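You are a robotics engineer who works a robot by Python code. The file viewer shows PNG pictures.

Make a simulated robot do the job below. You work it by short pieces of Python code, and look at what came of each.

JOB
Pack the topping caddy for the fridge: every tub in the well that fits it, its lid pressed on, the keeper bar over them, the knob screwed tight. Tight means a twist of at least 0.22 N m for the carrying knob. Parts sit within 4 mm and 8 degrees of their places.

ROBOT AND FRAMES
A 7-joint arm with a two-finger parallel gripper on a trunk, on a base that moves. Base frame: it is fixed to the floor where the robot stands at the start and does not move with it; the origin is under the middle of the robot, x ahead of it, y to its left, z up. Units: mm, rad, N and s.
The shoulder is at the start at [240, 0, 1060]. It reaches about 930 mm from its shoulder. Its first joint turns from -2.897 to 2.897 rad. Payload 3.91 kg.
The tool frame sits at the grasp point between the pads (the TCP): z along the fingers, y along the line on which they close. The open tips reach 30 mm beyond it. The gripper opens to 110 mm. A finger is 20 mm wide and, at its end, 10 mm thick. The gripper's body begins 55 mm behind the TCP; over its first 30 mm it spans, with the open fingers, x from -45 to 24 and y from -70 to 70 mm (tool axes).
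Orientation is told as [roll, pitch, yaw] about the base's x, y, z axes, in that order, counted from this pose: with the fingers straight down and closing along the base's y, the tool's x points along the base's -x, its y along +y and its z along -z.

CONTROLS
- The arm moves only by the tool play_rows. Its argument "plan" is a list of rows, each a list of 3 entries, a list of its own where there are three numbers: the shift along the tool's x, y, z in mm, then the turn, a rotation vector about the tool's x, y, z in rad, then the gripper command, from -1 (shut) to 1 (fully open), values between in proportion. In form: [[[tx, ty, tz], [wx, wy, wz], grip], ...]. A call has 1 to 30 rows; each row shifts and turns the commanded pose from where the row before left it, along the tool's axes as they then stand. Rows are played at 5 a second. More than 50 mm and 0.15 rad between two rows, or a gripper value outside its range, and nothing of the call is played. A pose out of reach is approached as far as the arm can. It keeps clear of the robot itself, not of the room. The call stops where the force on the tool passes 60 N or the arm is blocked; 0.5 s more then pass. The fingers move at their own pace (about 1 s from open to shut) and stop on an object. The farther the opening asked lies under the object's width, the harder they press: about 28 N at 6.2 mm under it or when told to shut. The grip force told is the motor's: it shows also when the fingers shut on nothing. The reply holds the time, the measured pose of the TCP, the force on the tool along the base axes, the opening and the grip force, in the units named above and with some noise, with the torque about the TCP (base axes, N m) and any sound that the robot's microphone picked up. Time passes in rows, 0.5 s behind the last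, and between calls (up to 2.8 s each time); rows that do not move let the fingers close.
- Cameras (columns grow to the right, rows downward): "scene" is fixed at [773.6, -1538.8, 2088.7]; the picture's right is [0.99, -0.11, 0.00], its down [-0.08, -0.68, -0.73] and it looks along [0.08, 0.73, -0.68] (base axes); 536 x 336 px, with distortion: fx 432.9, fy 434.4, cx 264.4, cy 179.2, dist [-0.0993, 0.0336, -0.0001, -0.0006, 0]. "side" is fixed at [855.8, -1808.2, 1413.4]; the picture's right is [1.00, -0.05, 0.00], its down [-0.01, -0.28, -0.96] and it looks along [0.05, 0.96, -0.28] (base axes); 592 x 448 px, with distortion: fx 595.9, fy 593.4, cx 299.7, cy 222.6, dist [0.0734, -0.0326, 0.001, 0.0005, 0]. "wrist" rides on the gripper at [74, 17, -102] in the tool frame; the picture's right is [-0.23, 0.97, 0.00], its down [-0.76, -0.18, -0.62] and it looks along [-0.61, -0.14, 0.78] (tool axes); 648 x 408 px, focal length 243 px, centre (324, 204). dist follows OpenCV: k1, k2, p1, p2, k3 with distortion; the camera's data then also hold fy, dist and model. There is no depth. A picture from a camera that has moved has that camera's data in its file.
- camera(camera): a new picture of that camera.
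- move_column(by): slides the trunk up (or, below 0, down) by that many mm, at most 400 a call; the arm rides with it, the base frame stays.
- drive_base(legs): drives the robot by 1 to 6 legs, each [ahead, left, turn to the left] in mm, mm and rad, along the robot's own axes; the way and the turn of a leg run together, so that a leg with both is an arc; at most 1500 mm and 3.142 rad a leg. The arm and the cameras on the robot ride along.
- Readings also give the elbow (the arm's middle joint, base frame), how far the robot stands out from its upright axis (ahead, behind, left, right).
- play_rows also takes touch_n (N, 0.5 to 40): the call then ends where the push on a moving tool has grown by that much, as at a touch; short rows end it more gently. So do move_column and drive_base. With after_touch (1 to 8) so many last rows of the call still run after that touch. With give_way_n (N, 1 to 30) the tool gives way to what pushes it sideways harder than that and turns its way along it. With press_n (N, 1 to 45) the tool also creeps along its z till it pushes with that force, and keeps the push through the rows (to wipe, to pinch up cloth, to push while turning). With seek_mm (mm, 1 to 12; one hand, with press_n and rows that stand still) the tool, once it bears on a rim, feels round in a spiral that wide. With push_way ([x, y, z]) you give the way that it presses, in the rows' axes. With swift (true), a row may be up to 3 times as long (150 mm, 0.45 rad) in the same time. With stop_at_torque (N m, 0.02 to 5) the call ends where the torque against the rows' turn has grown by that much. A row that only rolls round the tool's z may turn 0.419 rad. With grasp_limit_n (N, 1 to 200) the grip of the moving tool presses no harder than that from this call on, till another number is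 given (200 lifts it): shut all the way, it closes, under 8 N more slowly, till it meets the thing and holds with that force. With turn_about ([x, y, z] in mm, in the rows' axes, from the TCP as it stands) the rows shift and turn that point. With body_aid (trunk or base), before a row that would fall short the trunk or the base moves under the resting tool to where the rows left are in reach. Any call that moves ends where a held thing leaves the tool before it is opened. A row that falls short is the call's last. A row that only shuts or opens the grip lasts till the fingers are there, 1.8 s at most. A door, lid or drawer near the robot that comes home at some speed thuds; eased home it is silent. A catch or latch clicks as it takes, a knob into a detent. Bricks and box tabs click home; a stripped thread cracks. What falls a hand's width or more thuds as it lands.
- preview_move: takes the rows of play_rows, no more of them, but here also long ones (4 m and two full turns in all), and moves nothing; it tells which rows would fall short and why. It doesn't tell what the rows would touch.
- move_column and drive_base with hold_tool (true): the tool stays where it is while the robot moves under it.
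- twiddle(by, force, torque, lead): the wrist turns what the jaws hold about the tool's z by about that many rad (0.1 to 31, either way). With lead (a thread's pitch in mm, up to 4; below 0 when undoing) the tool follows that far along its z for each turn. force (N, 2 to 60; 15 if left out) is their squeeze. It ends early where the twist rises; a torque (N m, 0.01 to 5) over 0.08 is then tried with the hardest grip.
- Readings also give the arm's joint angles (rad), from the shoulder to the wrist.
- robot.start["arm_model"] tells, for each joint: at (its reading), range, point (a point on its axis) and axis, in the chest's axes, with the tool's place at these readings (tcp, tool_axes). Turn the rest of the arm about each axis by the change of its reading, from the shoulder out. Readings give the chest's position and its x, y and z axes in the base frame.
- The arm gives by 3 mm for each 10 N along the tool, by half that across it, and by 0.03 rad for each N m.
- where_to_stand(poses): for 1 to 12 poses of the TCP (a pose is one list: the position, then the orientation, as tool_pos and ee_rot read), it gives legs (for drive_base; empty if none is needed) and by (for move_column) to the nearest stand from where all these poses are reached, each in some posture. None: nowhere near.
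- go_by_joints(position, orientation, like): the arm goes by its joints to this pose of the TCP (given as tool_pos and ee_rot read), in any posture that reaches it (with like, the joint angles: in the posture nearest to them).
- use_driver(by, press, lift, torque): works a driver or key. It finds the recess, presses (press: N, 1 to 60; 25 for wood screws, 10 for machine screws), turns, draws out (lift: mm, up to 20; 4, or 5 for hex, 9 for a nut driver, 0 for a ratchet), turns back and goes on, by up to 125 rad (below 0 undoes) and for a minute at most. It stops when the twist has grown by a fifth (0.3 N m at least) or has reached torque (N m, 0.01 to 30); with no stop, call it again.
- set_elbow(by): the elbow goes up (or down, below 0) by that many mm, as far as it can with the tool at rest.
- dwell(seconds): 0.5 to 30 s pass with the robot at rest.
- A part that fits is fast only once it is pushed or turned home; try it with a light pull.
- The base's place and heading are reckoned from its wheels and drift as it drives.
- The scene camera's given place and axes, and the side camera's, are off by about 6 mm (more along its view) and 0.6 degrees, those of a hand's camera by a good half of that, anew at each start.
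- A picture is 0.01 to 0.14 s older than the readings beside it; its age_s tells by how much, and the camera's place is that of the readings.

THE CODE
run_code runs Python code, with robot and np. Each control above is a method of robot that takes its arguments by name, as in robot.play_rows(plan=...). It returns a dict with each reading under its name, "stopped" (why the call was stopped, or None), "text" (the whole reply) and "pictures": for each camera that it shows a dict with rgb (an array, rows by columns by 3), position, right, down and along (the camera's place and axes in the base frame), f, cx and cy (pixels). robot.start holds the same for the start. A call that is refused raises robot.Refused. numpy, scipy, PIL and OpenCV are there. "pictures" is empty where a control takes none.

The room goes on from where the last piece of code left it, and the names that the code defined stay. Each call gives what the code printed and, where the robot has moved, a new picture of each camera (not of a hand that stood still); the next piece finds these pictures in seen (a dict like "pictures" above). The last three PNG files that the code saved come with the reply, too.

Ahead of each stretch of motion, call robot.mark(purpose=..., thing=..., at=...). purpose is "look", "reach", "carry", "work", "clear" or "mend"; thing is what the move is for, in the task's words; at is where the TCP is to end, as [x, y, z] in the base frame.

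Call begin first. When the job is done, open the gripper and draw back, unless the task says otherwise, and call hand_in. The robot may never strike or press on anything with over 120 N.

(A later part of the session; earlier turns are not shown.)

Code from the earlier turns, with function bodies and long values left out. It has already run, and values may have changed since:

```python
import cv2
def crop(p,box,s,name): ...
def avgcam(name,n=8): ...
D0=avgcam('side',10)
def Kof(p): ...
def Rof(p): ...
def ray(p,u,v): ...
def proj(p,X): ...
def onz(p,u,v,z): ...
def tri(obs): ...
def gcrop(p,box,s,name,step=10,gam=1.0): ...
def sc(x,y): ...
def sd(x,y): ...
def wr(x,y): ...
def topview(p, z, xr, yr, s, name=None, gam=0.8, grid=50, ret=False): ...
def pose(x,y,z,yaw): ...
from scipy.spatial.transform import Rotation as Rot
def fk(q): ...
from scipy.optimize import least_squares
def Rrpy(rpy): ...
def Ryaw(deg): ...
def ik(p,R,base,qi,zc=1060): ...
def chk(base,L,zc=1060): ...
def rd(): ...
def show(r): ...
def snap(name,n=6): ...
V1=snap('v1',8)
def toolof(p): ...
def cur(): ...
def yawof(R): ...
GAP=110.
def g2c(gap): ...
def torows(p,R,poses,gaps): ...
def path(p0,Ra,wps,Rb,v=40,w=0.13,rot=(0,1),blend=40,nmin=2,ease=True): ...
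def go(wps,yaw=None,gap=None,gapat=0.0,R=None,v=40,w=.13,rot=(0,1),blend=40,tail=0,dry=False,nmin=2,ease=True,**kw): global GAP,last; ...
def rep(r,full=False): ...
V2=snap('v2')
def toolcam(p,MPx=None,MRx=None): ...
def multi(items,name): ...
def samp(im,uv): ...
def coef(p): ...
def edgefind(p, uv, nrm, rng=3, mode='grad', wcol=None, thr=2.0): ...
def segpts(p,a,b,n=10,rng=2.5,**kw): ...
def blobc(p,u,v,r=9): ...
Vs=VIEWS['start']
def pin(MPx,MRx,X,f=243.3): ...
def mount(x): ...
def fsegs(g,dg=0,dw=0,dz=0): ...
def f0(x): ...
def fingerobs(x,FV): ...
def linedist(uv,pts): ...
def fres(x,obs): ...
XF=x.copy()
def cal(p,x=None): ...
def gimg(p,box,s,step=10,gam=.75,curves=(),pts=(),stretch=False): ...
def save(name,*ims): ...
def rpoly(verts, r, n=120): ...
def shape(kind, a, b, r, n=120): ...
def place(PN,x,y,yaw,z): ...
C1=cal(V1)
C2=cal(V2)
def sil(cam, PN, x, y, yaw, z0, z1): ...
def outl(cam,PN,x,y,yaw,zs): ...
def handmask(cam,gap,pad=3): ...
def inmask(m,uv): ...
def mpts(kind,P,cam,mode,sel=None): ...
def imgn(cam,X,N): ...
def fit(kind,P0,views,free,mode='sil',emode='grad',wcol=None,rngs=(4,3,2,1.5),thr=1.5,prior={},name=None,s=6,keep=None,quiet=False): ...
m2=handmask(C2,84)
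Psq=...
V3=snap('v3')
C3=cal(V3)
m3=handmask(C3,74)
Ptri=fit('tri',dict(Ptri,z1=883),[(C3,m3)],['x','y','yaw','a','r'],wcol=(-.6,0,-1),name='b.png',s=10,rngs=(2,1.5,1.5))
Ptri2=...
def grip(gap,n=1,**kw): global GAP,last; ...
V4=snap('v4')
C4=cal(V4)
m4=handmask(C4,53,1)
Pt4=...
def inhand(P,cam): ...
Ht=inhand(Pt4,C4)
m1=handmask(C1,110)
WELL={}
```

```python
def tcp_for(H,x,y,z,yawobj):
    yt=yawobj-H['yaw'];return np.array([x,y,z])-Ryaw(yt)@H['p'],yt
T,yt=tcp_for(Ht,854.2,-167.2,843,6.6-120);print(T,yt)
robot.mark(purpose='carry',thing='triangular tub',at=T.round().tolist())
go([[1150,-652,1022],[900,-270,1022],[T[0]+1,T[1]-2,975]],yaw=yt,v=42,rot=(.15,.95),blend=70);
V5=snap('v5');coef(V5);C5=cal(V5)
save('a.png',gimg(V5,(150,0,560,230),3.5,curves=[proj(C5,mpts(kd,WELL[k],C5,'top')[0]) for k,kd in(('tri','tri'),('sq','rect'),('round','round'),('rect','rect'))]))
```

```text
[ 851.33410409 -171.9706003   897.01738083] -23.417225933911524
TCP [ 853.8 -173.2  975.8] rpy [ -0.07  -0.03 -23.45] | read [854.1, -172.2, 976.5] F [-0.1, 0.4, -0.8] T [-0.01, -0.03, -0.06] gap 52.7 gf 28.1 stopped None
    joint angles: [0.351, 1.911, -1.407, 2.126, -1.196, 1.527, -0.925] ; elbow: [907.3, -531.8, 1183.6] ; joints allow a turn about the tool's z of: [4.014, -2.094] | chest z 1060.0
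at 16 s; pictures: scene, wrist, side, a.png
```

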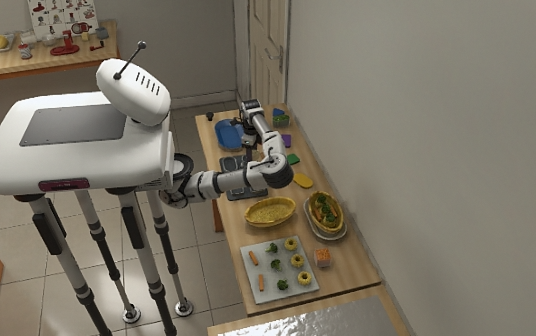

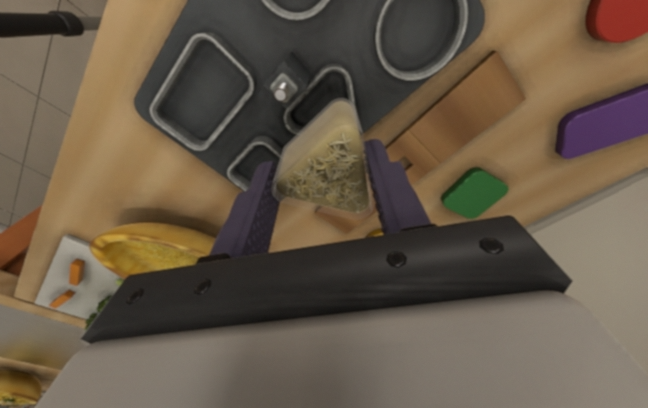

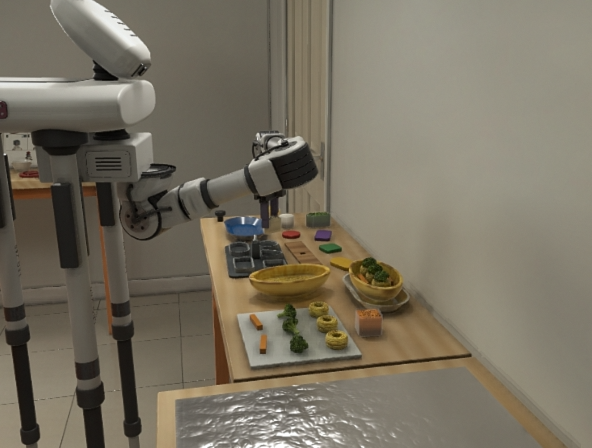

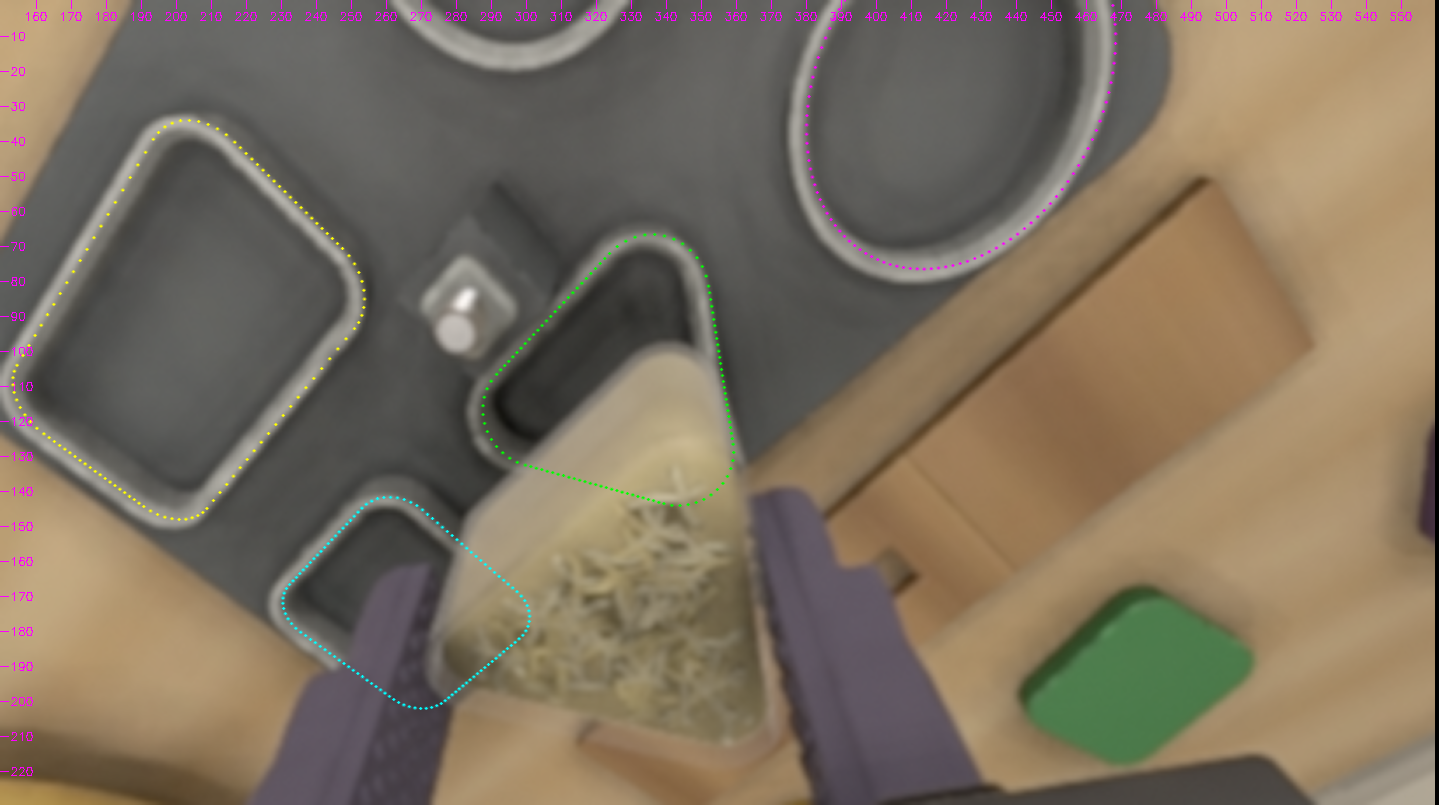

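```python
KIND=dict(tri='tri',sq='rect',round='round',rect='rect',oval='oval')
# local: u outward, v left; sizes of the rim's outer edge
CL=dict(tri_u=40.5,tri_v=0.,tri_a=27.,tri_r=15.5,sq_u=43.5,sq_v=-90.5,sq_a=31.3,sq_r=13.7,round_u=44.5,round_v=91.,round_a=33.,
        rect_u=-41.,rect_v=-70.,rect_a=48.,rect_b=28.,rect_r=14.,oval_u=-42.,oval_v=68.,oval_a=48.,oval_b=30.)
CP=dict(x=814.,y=-171.9,yaw=6.6,z=857.)
def wellP(k,CP,CL):
    c,s=np.cos(np.radians(CP['yaw'])),np.sin(np.radians(CP['yaw']));u,v=CL[k+'_u'],CL[k+'_v']
    a=CL[k+'_a'];return dict(x=CP['x']+c*u-s*v,y=CP['y']+s*u+c*v,yaw=CP['yaw']+(90 if k in('rect','oval') else 0),a=a,b=CL.get(k+'_b',a),r=CL.get(k+'_r',0),z0=CP['z']-14,z1=CP['z'])
def prismmask(cam,kind,P,pad=2):
    PN=shape(kind,P['a'],P['b'],P['r']);uv=np.vstack(outl(cam,PN,P['x'],P['y'],P['yaw'],(P['z0'],P['z1'])))
    m=np.zeros((408,648),np.uint8);cv2.fillConvexPoly(m,cv2.convexHull(np.clip(uv,-3000,3000).round().astype(np.int32)),1)
    return cv2.dilate(m,np.ones((2*pad+1,2*pad+1),np.uint8))>0
def held(H,cam,base):
    p=cam['tp']+cam['tR']@H['p'];return dict(base,x=p[0],y=p[1],z0=p[2],z1=p[2]+base['z1']-base['z0'],yaw=H['yaw']+yawof(cam['tR'])[2])
def postmask(cam,CP):
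    return prismmask(cam,'rect',dict(x=CP['x'],y=CP['y'],yaw=CP['yaw'],a=12,b=12,r=1,z0=843,z1=896))|prismmask(cam,'round',dict(x=CP['x'],y=CP['y'],yaw=0,a=5,b=0,r=0,z0=890,z1=915))
def cadobs(cam,m,CP,CL,rng,wells=KIND,thr=3):
    o={}
    for k in wells:
        X,N,_=mpts(KIND[k],wellP(k,CP,CL),cam,'top')
        if ((X-cam['position'])@cam['along']).min()<20: continue
        uv,n=imgn(cam,X,N);off,st,ok=edgefind(cam,uv,n,rng,'grad',(-.33,-.33,-.33),thr);ok&=~inmask(m,uv)
        if ok.sum()>3:o[k]=(uv+off[:,None]*n,n,ok)
    return o
def cadres(cam,o,CP,CL,bias=0):
    return np.concatenate([(((proj(cam,mpts(KIND[k],wellP(k,CP,CL),cam,'top')[0])-e)*n).sum(1)+bias)[ok] for k,(e,n,ok) in o.items()]+[[]])
def cadfit(views,CP,CL,fp,fl=(),rngs=(3,2,1.5),name=None,wells=KIND,s=3):
    CP=dict(CP);CL=dict(CL);CL0=dict(CL);fp=list(fp);fl=list(fl)
    for rng in rngs:
        O=[cadobs(c,m,CP,CL,rng,wells) for c,m in views]
        def f(v):
            A=dict(CP);A.update(zip(fp,v));B=dict(CL);B.update(zip(fl,v[len(fp):]))
            return np.r_[np.concatenate([cadres(c,o,A,B) for (c,m),o in zip(views,O)]),[(B[k]-CL0[k])*.1 for k in fl]]
        so=least_squares(f,[CP[k] for k in fp]+[CL[k] for k in fl],loss='cauchy',f_scale=.4);CP.update(zip(fp,so.x));CL.update(zip(fl,so.x[len(fp):]))
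    print({k:round(float(v),2) for k,v in CP.items()},{k:round(float(CL[k]),2) for k in fl},len(so.fun),np.median(np.abs(so.fun)).round(2))
    if name:
        c=views[-1][0];save(name,gimg(c,(100,0,600,260),s,curves=[proj(c,mpts(KIND[k],wellP(k,CP,CL),c,'top')[0]) for k in wells],pts=np.vstack([e[ok] for e,n,ok in O[-1].values()])))
    return CP,CL
TUB=dict(tri=dict(a=21.5,b=0,r=10,z0=0,z1=45))
m5=handmask(C5,53)|prismmask(C5,'tri',held(Ht,C5,TUB['tri']))|postmask(C5,CP);m1p=m1|postmask(C1,CP)
fl=[k for k in CL if k not in('tri_u','tri_v','oval_a')]
CP1,CL1=cadfit([(C1,m1p),(C5,m5)],CP,CL,['x','y','yaw','z'],fl,rngs=(4,3,2,1.5),name='a.png')
cadfit([(C1,m1p)],CP1,CL1,['x','y','yaw','z']);cadfit([(C5,m5)],CP1,CL1,['x','y','yaw','z']);
Pt5=fit('tri',held(Ht,C5,TUB['tri']),[(C5,handmask(C5,53,1))],['x','y','yaw'],wcol=(-.5,-.3,-.2),rngs=(2,1.5),keep=lambda X,N,sel,cam:sel,name='b.png');print(inhand(Pt5,C5))
print('stud',tri([(C1,418,39),(C5,279.7,95)]))
```

```text
{'x': 813.37, 'y': -172.87, 'yaw': 6.45, 'z': 861.87} {'tri_a': 26.83, 'tri_r': 15.97, 'sq_u': 43.46, 'sq_v': -89.9, 'sq_a': 31.28, 'sq_r': 14.37, 'round_u': 43.65, 'round_v': 89.31, 'round_a': 32.1, 'rect_u': -40.28, 'rect_v': -69.91, 'rect_a': 47.1, 'rect_b': 26.99, 'rect_r': 13.43, 'oval_u': -44.13, 'oval_v': 67.33, 'oval_b': 30.85} 768 0.14
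{'x': 813.32, 'y': -173.09, 'yaw': 6.46, 'z': 863.39} {} 456 0.17
{'x': 813.33, 'y': -172.96, 'yaw': 6.42, 'z': 861.57} {} 293 0.11
tri {'a': 21.5, 'b': 0.0, 'r': 10.0, 'z0': 921.74, 'z1': 966.74, 'x': 856.59, 'y': -168.51, 'yaw': -113.59} n 40 med 0.07
{'p': array([-0.65412654,  5.49882617, 54.01735477]), 'yaw': np.float64(-90.13656899072929)}
stud (array([ 812.47917167, -173.39900114,  918.80416322]), [array([ 0. , -0.1]), array([0.1, 0.2])])
at 16 s; pictures: a.png, b.png
```

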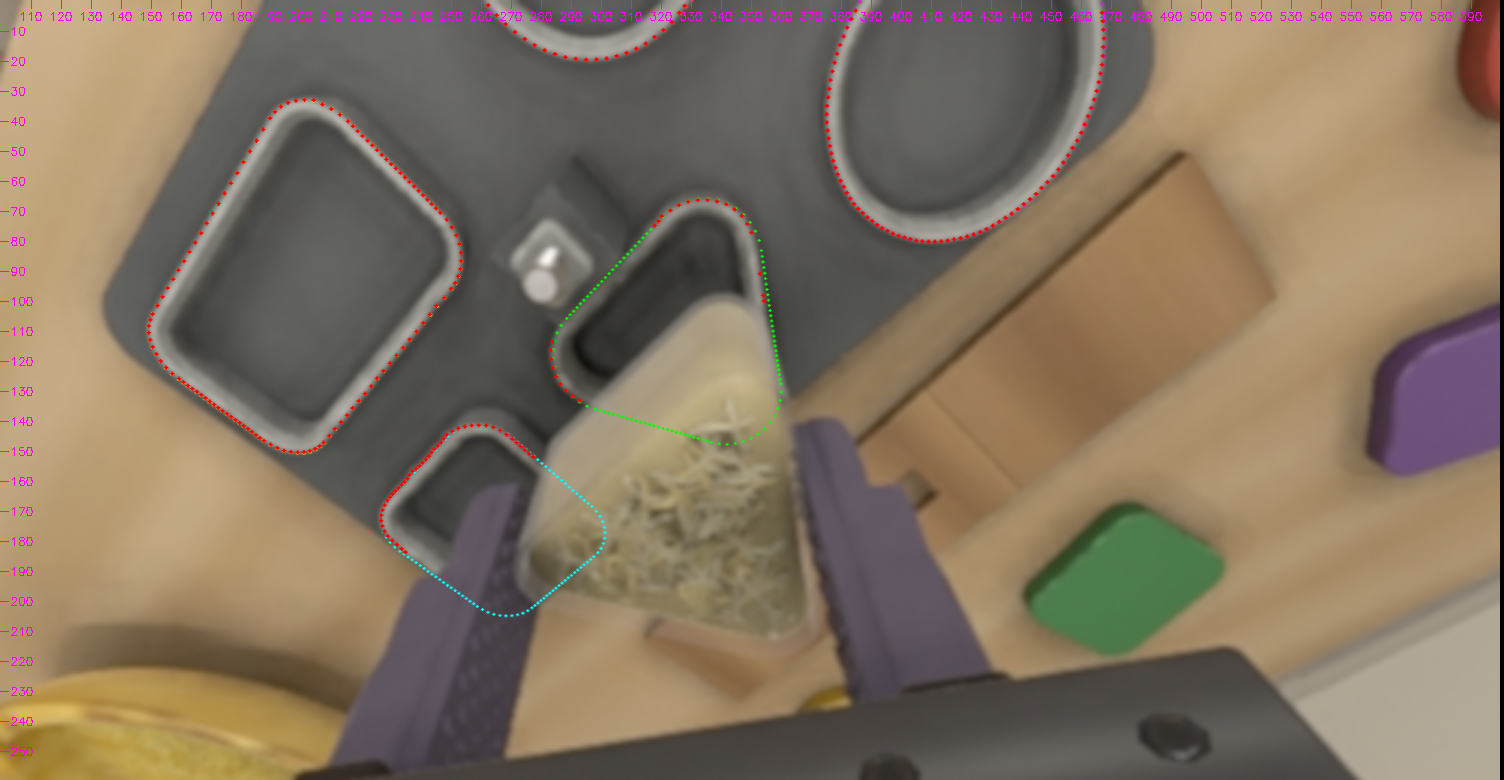

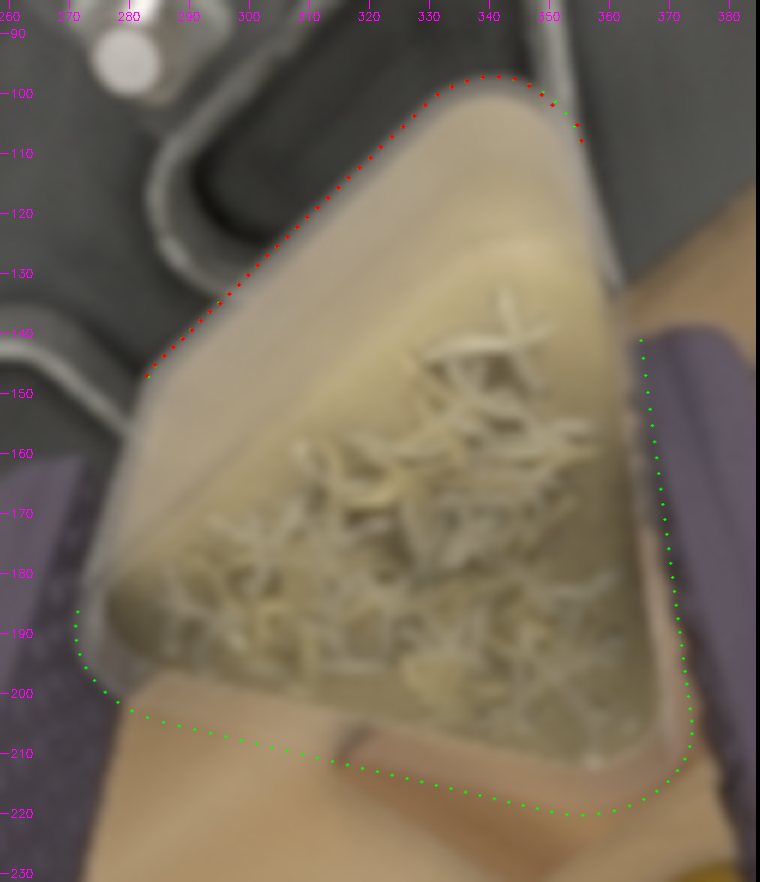

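```python
CP,CL=CP1,CL1
Ht=dict(p=np.array([-.3,5.5,53.]),yaw=-90.05)
w=wellP('tri',CP,CL);T,yt=tcp_for(Ht,w['x'],w['y'],868,w['yaw']-120);print(T,yt)
go(T,yaw=yt,v=20);
V6=snap('v6');coef(V6);C6=cal(V6)
m6=handmask(C6,53)|prismmask(C6,'tri',held(Ht,C6,TUB['tri']))|postmask(C6,CP)
CP6,_=cadfit([(C6,m6)],CP,CL,['x','y','yaw','z'],name='a.png')
print(held(Ht,C6,TUB['tri']),wellP('tri',CP6,CL))
```

```text
[ 851.14591338 -173.24308219  921.        ] -23.499955710435543
TCP [ 849.2 -173.7  919.9] rpy [ -0.05   0.07 -23.32] | read [849.9, -172.9, 919.6] F [0.6, -0.2, 0.0] T [0.01, 0.01, -0.01] gap 52.7 gf 28.3 stopped None
    joint angles: [0.333, 1.854, -1.525, 2.18, -1.311, 1.445, -0.885] ; elbow: [916.7, -528.0, 1162.0] ; joints allow a turn about the tool's z of: [4.014, -2.094] | chest z 1060.0
{'x': 812.54, 'y': -173.3, 'yaw': 6.53, 'z': 861.42} {} 290 0.3
{'a': 21.5, 'b': 0, 'r': 10, 'z0': np.float64(866.9165216351506), 'z1': np.float64(911.9165216351506), 'x': np.float64(851.6207525207756), 'y': np.float64(-168.76033486889378), 'yaw': np.float64(-113.36733796996702)} {'x': np.float64(852.7811790430254), 'y': np.float64(-168.69747614894902), 'yaw': np.float64(6.529927877647452), 'a': np.float64(26.83312717247839), 'b': np.float64(26.83312717247839), 'r': np.float64(15.973889072472538), 'z0': np.float64(847.4240185033804), 'z1': np.float64(861.4240185033804)}
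at 17 s; pictures: scene, wrist, side, a.png
```

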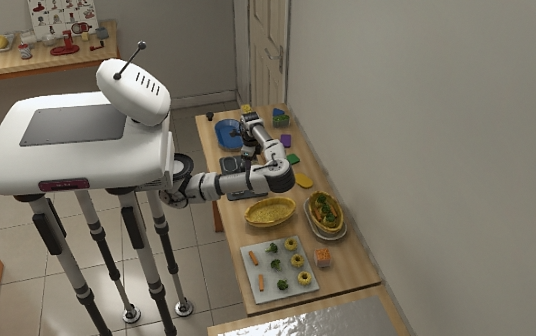

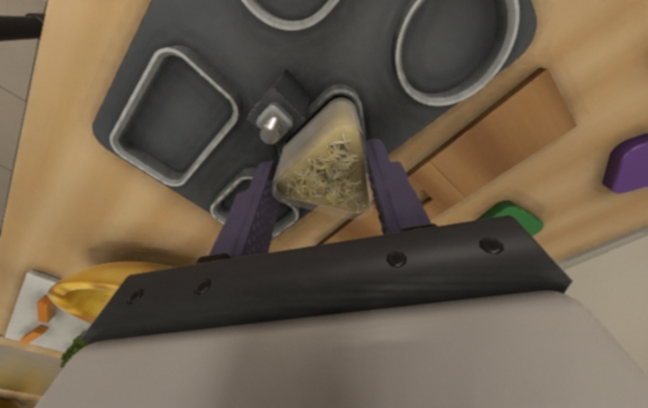

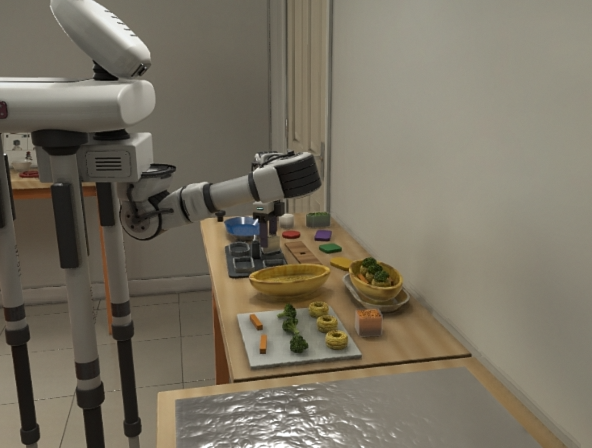

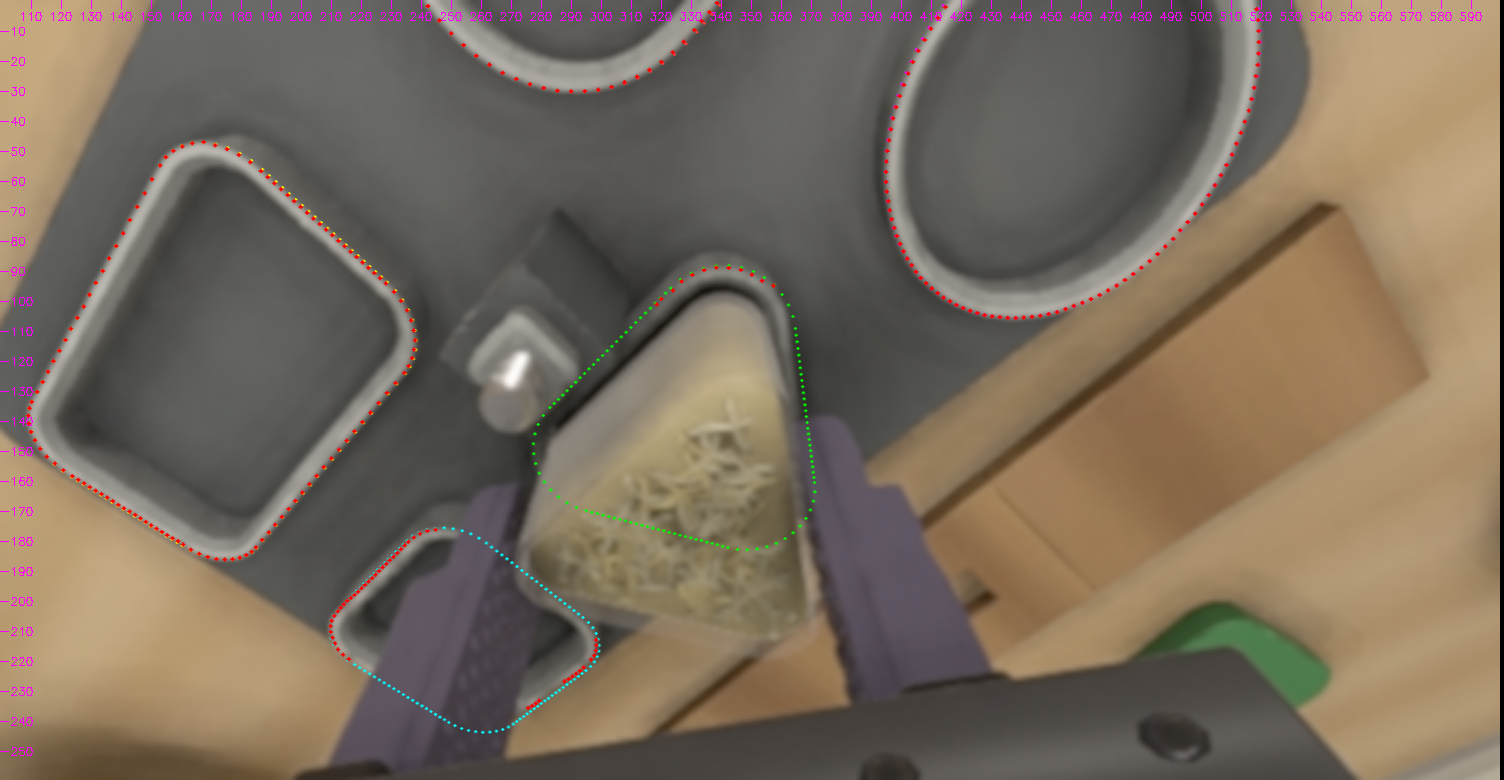

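```python
p,R=cur()
go([p+[1.2,0,-3],p+[1.2,0,-27]],R=R,v=5,blend=2,ease=False,touch_n=5);
V7=snap('v7');coef(V7);C7=cal(V7);print(held(Ht,C7,TUB['tri']))
m7=handmask(C7,53)|prismmask(C7,'tri',held(Ht,C7,TUB['tri']))|postmask(C7,CP)
CP7,_=cadfit([(C7,m7)],CP,CL,['x','y','yaw','z'],name='a.png')
```

```text
TCP [ 850.1 -173.4  909.8] rpy [ -0.16   0.06 -23.27] | read [850.1, -172.6, 909.2] F [0.9, -0.6, 0.8] T [0.01, 0.0, -0.01] gap 52.7 gf 28.2 stopped stopped in row 5: the force on the tool changed by as much as was asked; the commanded pose now lies on the row's line, as far along as the tool got
    joint angles: [0.33, 1.841, -1.552, 2.185, -1.335, 1.431, -0.878] ; elbow: [915.7, -527.5, 1155.3] ; joints allow a turn about the tool's z of: [3.84, -2.094] ; stopped in row 5: the force on the tool changed by as much as was asked; the commanded pose now lies on the row's line, as far along as the tool got | chest z 1060.0
{'a': 21.5, 'b': 0, 'r': 10, 'z0': np.float64(856.7571770739357), 'z1': np.float64(901.7571770739357), 'x': np.float64(852.4587443303626), 'y': np.float64(-168.61465557378978), 'yaw': np.float64(-113.32138423591122)}
{'x': 812.91, 'y': -172.89, 'yaw': 6.69, 'z': 862.46} {} 283 0.3
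at 18 s; pictures: scene, wrist, side, a.png
```

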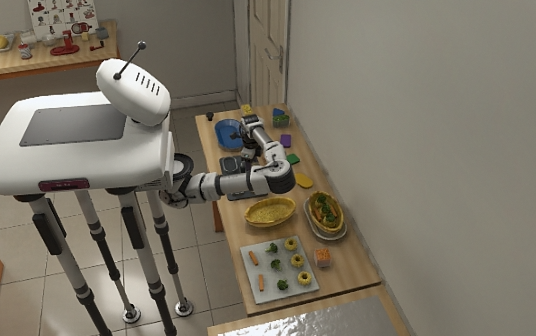

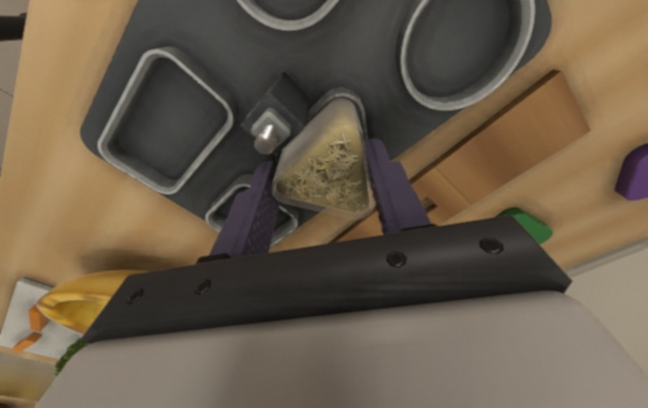

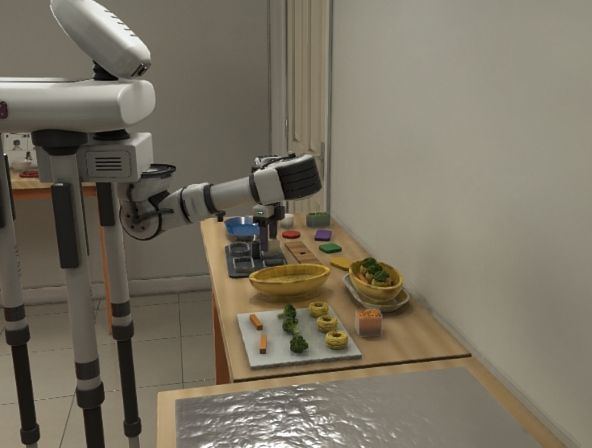

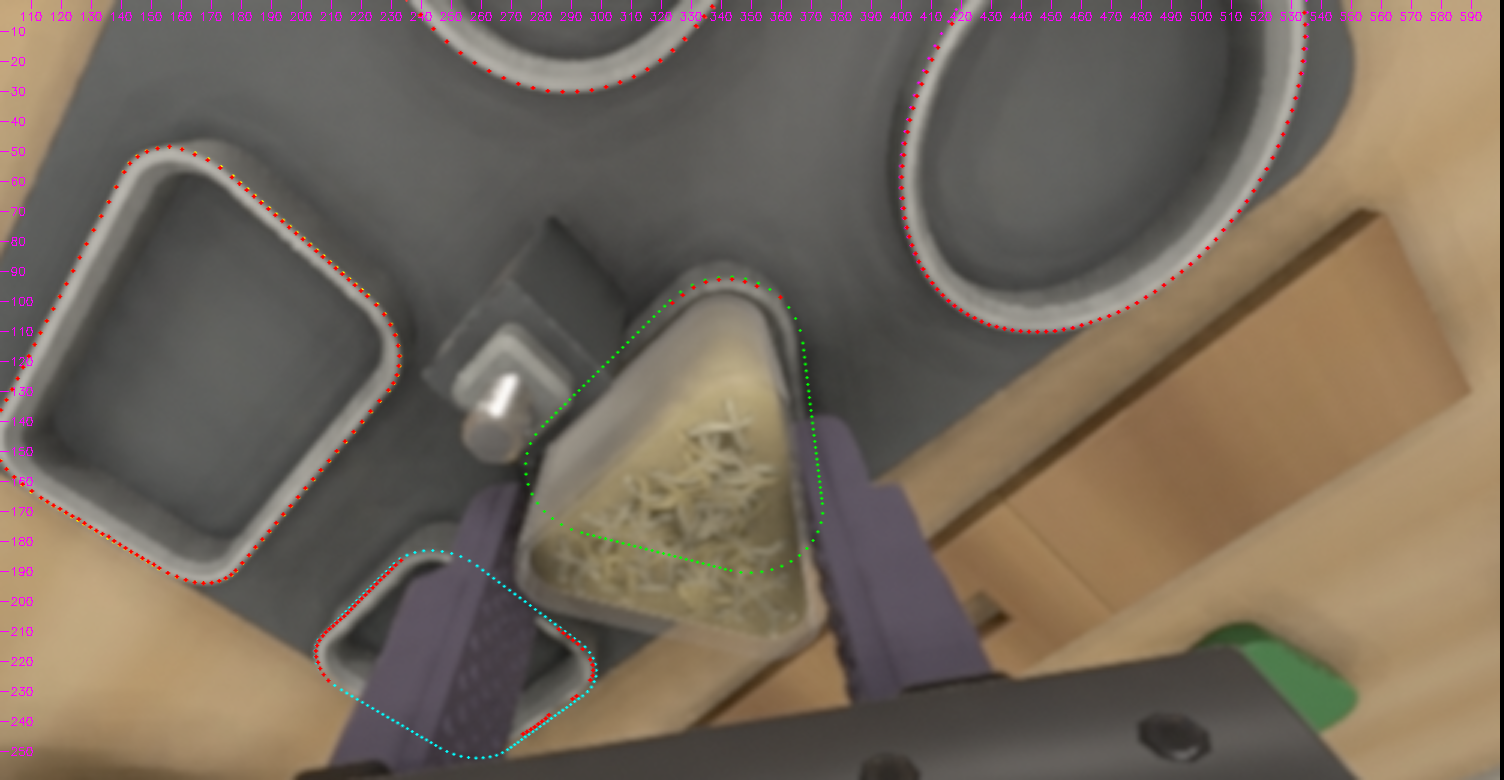

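```python
r=robot.dwell(seconds=0.6);rep(r)
w=wellP('tri',CP7,CL);h=held(Ht,C7,TUB['tri'])
save('a.png',gimg(V6,(255,75,395,230),5.5,stretch=True),gimg(V7,(255,75,395,230),5.5,stretch=True))
save('b.png',gimg(V7,(90,35,245,205),6,stretch=True))
print(w,h)
```

```text
TCP [ 850.1 -173.4  909.7] rpy [  0.04  -0.11 -23.54] | read [849.9, -172.6, 909.3] F [2.6, -0.6, 0.0] T [0.05, -0.12, -0.07] gap 52.7 gf 27.9 stopped None
    mean force: [2.18, -0.46, 0.19] ; joint angles: [0.33, 1.843, -1.552, 2.187, -1.339, 1.431, -0.874] ; elbow: [915.7, -527.5, 1155.3] | chest z 1060.0
{'x': np.float64(853.1380995039646), 'y': np.float64(-168.1766298815576), 'yaw': np.float64(6.688961017216728), 'a': np.float64(26.83312717247839), 'b': np.float64(26.83312717247839), 'r': np.float64(15.973889072472538), 'z0': np.float64(848.4623805225971), 'z1': np.float64(862.4623805225971)} {'a': 21.5, 'b': 0, 'r': 10, 'z0': np.float64(856.7571770739357), 'z1': np.float64(901.7571770739357), 'x': np.float64(852.4587443303626), 'y': np.float64(-168.61465557378978), 'yaw': np.float64(-113.32138423591122)}
at 19 s; pictures: scene, wrist, side, a.png, b.png
```

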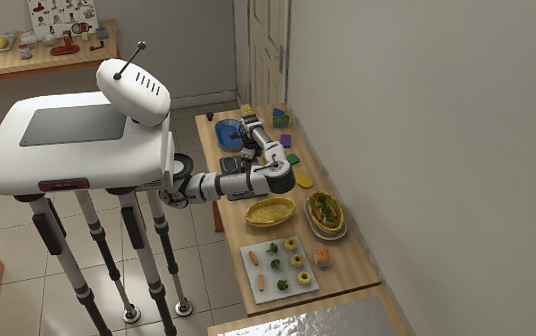

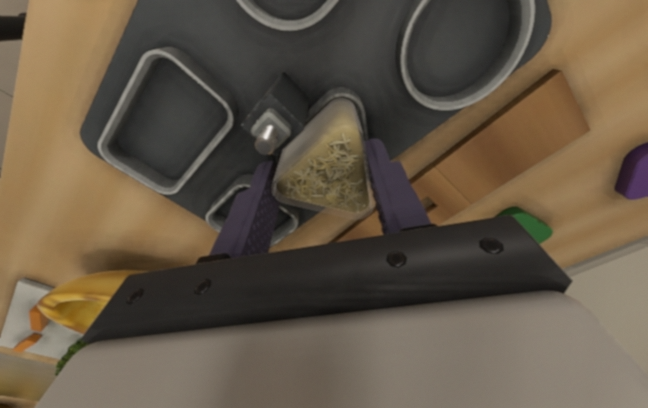

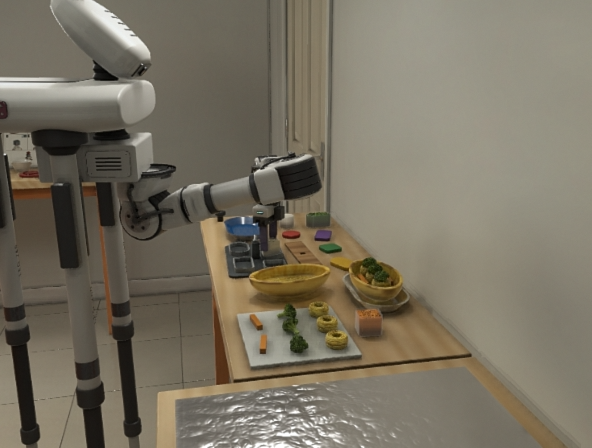

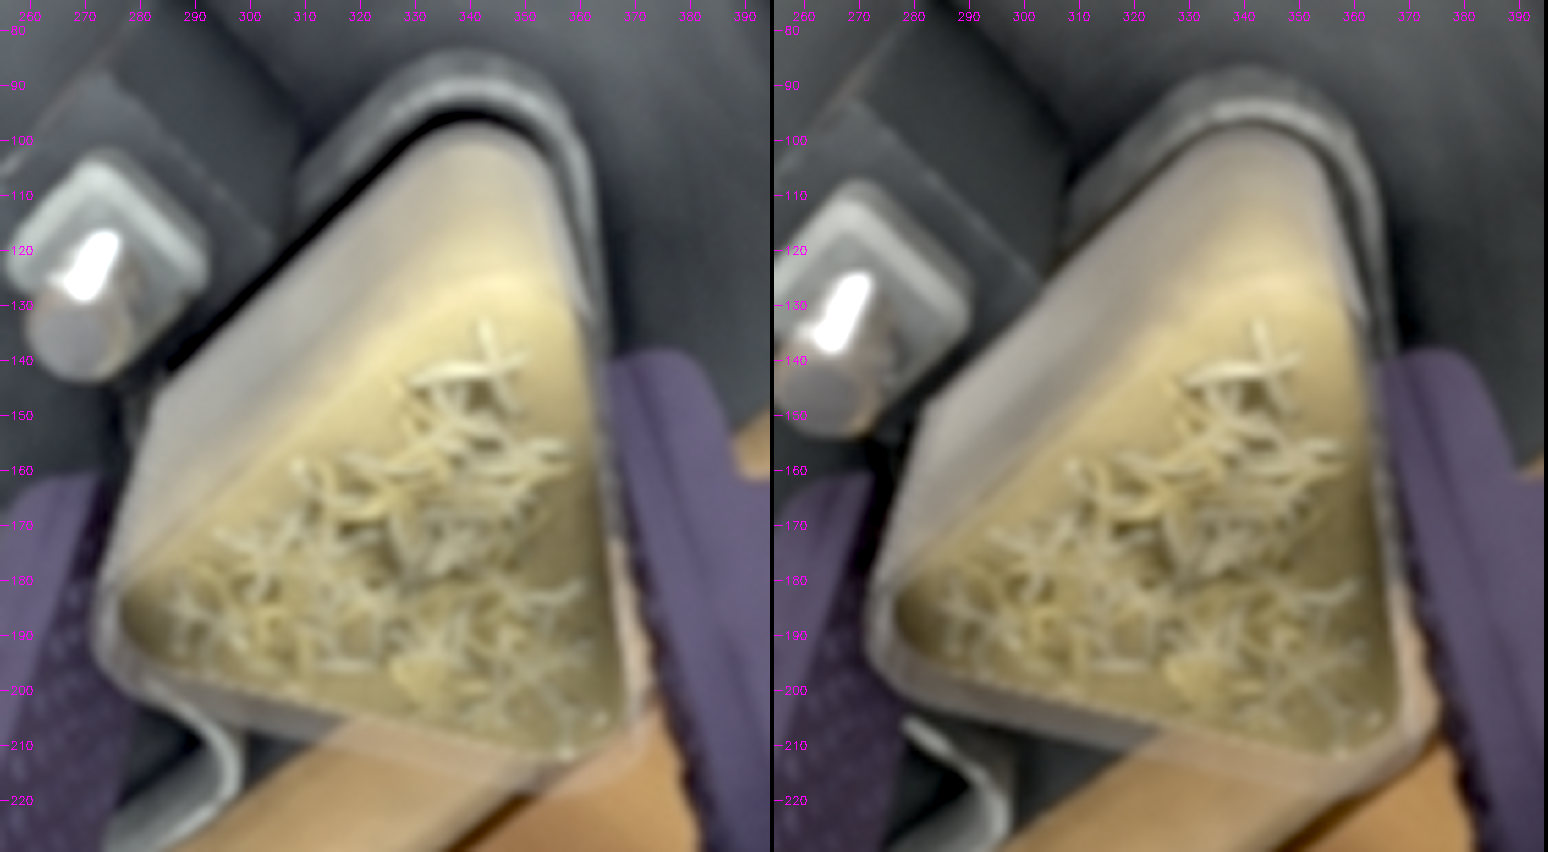

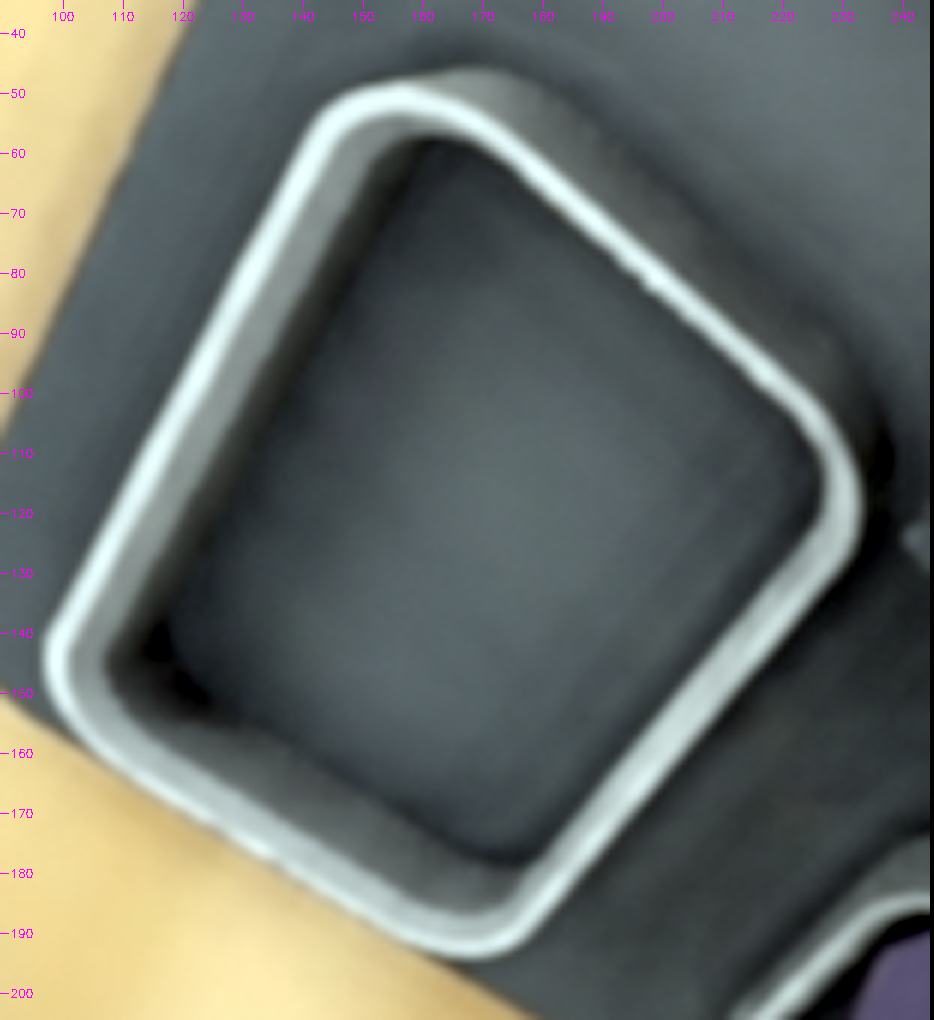

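```python
p,R=cur()
go([p+[.8,0.1,-1],p+[.8,0.1,-17]],R=R,v=3,blend=1,ease=False,touch_n=7);
V8=snap('v8');coef(V8);C8=cal(V8);print(held(Ht,C8,TUB['tri']))
m8=handmask(C8,53)|prismmask(C8,'tri',held(Ht,C8,TUB['tri']))|postmask(C8,CP)
CP8,_=cadfit([(C8,m8)],CP,CL,['x','y','yaw','z'],name='a.png')
```

```text
TCP [ 850.4 -174.8  899. ] rpy [-1.500e-01  1.000e-02 -2.331e+01] | read [849.9, -173.2, 900.5] F [0.1, 0.5, 0.2] T [-0.07, -0.04, 0.03] gap 52.7 gf 28.5 stopped stopped in row 6: the force on the tool changed by as much as was asked; the commanded pose now lies on the row's line, as far along as the tool got
    joint angles: [0.326, 1.831, -1.574, 2.189, -1.356, 1.419, -0.874] ; elbow: [921.3, -524.7, 1148.6] ; joints allow a turn about the tool's z of: [3.84, -2.094] ; stopped in row 6: the force on the tool changed by as much as was asked; the commanded pose now lies on the row's line, as far along as the tool got | chest z 1059.9
{'a': 21.5, 'b': 0, 'r': 10, 'z0': np.float64(846.020791950101), 'z1': np.float64(891.020791950101), 'x': np.float64(852.7735210783), 'y': np.float64(-169.97862778233485), 'yaw': np.float64(-113.35977760373375)}
{'x': 813.07, 'y': -174.17, 'yaw': 6.59, 'z': 861.21} {} 269 0.32
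at 21 s; pictures: scene, wrist, side, a.png
```

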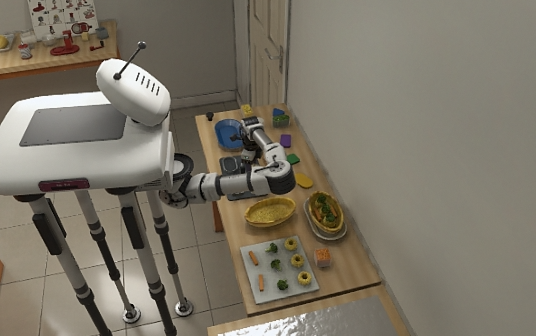

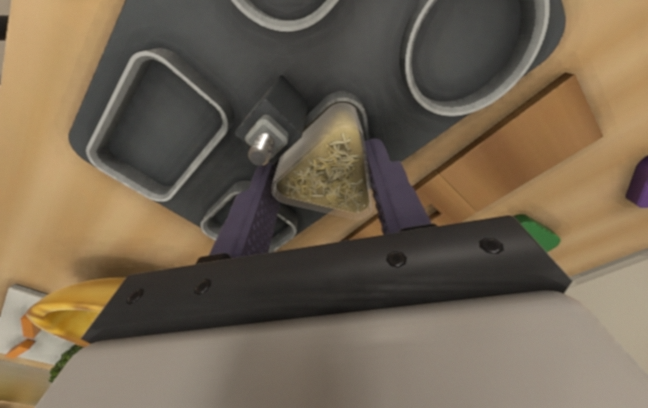

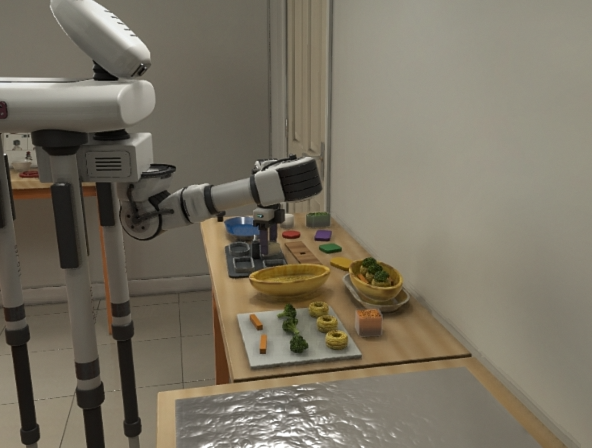

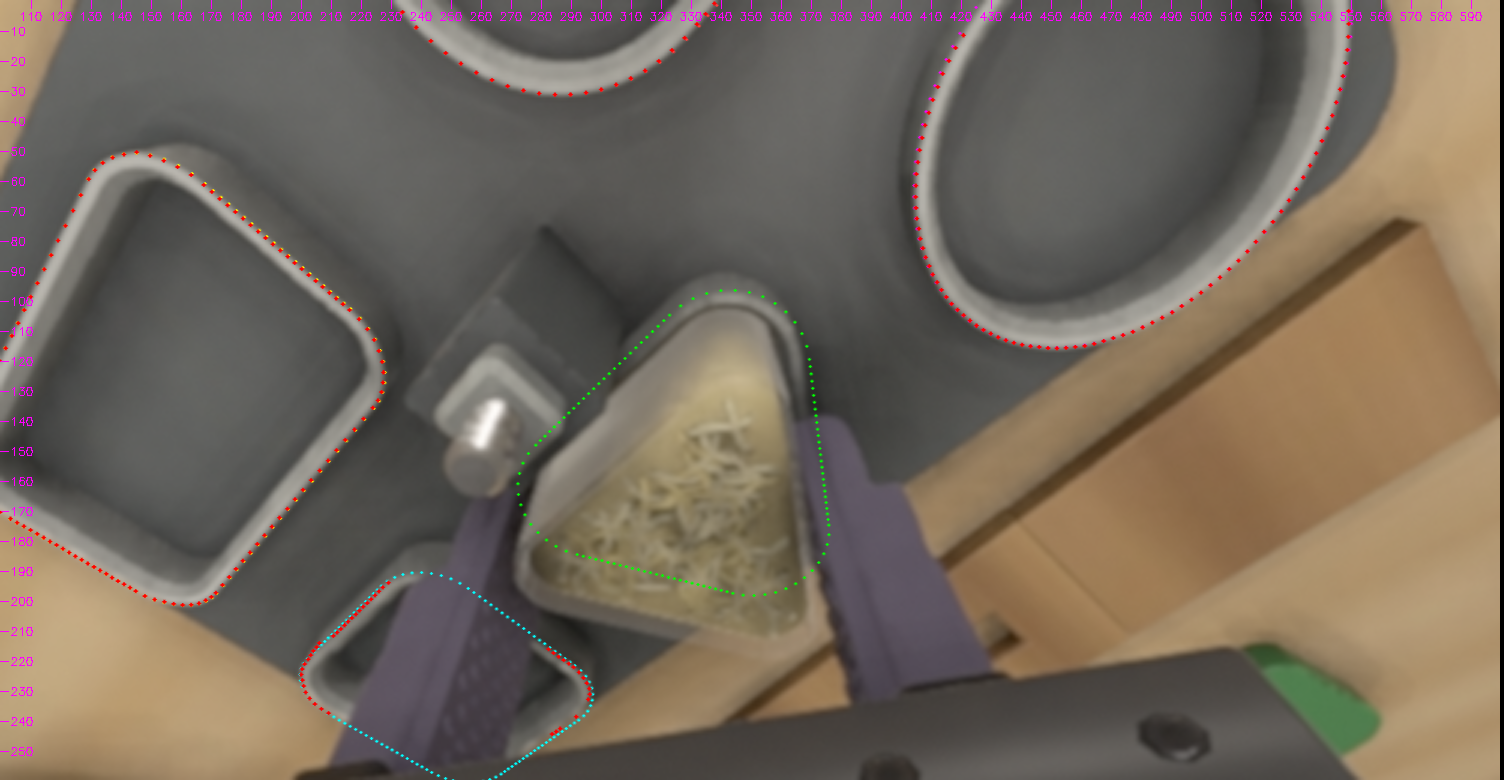

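```python
def adj(cam,d):
    # shift / turn a view about its TCP
    q=dict(cam);Rd=Rot.from_rotvec(d[3:6]).as_matrix()
    q['position']=cam['tp']+d[:3]+Rd@(cam['position']-cam['tp']);q['tp']=cam['tp']+d[:3];q['tR']=Rd@cam['tR']
    q['right'],q['down'],q['along']=Rof(cam)@Rd.T;return q
SD=np.array([.6,.6,.6,.002,.002,.002])
def fproj(cam,X):
    c=(X-cam['position'])@Rof(cam).T;return c[:,:2]/c[:,2:]*cam['f']+[324,204]
_proj=proj
def proj(p,X):
    return _proj(p,X) if 'dist' in p else fproj(p,np.atleast_2d(np.array(X,float)))
from functools import lru_cache
_shape=shape
@lru_cache(maxsize=4096)
def shape(kind,a,b,r,n=120): return _shape(kind,a,b,r,n)
def bundle(raw,CP,CL,fl,XF,FV,its=2):
    CP=dict(CP);CL=dict(CL);CL0=dict(CL);n=len(raw);D=np.zeros((n,6));XF=XF.copy();fp=['x','y','yaw','z'];bias=0.
    for it in range(its):
        FO=fingerobs(XF,FV)
        O=[cadobs(adj(cal(v,XF[:6]),d),m,CP,CL,2 if it==0 else 1.2) for (v,m),d in zip(raw,D)]
        def un(v):
            A=dict(CP);A.update(zip(fp,v));B=dict(CL);B.update(zip(fl,v[4:]));k=4+len(fl)
            return A,B,v[k:k+9],v[k+9],v[k+10:].reshape(n,6)
        def f(v):
            A,B,xf,bi,D=un(v)
            rr=np.concatenate([cadres(adj(cal(w,xf[:6]),d),o,A,B,bi) for (w,m),o,d in zip(raw,O,D)]+fres(xf,FO))/.6
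            rr=np.sign(rr)*np.sqrt(np.log1p((rr/.6)**2))*.6
            return np.r_[rr,[(B[k]-CL0[k])*.3 for k in fl],(D/SD).ravel(),xf[:3]/3,xf[3:6]/.005,xf[6:]/.6,bi/.3]
        so=least_squares(f,np.r_[[CP[k] for k in fp],[CL[k] for k in fl],XF,bias,D.ravel()],x_scale='jac',max_nfev=15);CP,CL,XF,bias,D=un(so.x)
    print({k:round(float(v),2) for k,v in CP.items()},{k:round(float(v),2) for k,v in CL.items()},'\nmount',XF.round(4),'bias',round(bias,2));print((D*[1,1,1,57.3,57.3,57.3]).round(2))
    print([np.median(np.abs(cadres(adj(cal(w,XF[:6]),d),o,CP,CL,bias))).round(2) for (w,m),o,d in zip(raw,O,D)])
    return CP,CL,XF,D,bias
import time;t=time.time()
RAW=[(V1,m1p),(V5,m5),(V6,m6),(V7,m7),(V8,m8)];FV=[(Vs,110),(V1,110),(V2,84),(V3,74)]
CPb,CLb,XFb,Db,bias=bundle(RAW,CP,CL,[k for k in CL if k not in('tri_u','tri_v')],XF,FV);print(time.time()-t)
CB=[adj(cal(v,XFb[:6]),d) for (v,m),d in zip(RAW,Db)]
print('post foot',tri([(CB[1],291.5,52),(CB[2],286,69),(CB[4],281,74.5)]))
c=CB[-1];w=wellP('round',CPb,CLb);w2=wellP('rect',CPb,CLb)
save('a.png',gimg(V8,(395,0,570,130),5,stretch=True,curves=outl(c,shape('round',w['a']-5,0,0),w['x'],w['y'],0,(846,857))),gimg(V8,(75,35,245,215),4,stretch=True,curves=outl(c,shape('rect',w2['a']-5,w2['b']-5,w2['r']-5),w2['x'],w2['y'],w2['yaw'],(846,857))))
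print(held(Ht,c,TUB['tri']),wellP('tri',CPb,CLb))
```

```text
{'x': 813.05, 'y': -173.96, 'yaw': 6.52, 'z': 860.85} {'tri_u': 40.5, 'tri_v': 0.0, 'tri_a': 25.67, 'tri_r': 14.22, 'sq_u': 43.43, 'sq_v': -89.94, 'sq_a': 30.04, 'sq_r': 12.47, 'round_u': 44.22, 'round_v': 89.99, 'round_a': 31.6, 'rect_u': -40.42, 'rect_v': -69.87, 'rect_a': 46.54, 'rect_b': 26.63, 'rect_r': 12.68, 'oval_u': -43.55, 'oval_v': 67.84, 'oval_a': 47.5, 'oval_b': 29.67} 
mount [-2.4389e+00  2.1390e+00  1.6649e+00 -1.9000e-03  3.0000e-03 -1.7000e-03
  7.2840e-01 -4.0870e-01 -6.7900e-02] bias 0.72
[[-0.28 -0.22 -0.24 -0.09  0.08 -0.  ]
 [-0.19 -0.25  0.43 -0.01  0.03  0.09]
 [ 0.52  0.16  0.23 -0.09 -0.04  0.01]
 [ 0.02 -0.51 -0.76  0.   -0.07 -0.08]
 [-0.06  0.82  0.34  0.01 -0.01 -0.  ]]
[np.float64(0.07), np.float64(0.07), np.float64(0.07), np.float64(0.07), np.float64(0.06)]
2.939939498901367
post foot (array([ 801.30743963, -165.79097525,  842.5213941 ]), [array([-0.3, -0.2]), array([-0. ,  0.1]), array([0.5, 0.2])])
{'a': 21.5, 'b': 0, 'r': 10, 'z0': np.float64(846.3598838902317), 'z1': np.float64(891.3598838902317), 'x': np.float64(852.7258894255207), 'y': np.float64(-169.1473315621647), 'yaw': np.float64(-113.36065072690786)} {'x': np.float64(853.2920507684214), 'y': np.float64(-169.35870770634514), 'yaw': np.float64(6.520100591513696), 'a': np.float64(25.667616857901262), 'b': np.float64(25.667616857901262), 'r': np.float64(14.224304099678944), 'z0': np.float64(846.849290405472), 'z1': np.float64(860.849290405472)}
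at 21 s; pictures: a.png
```

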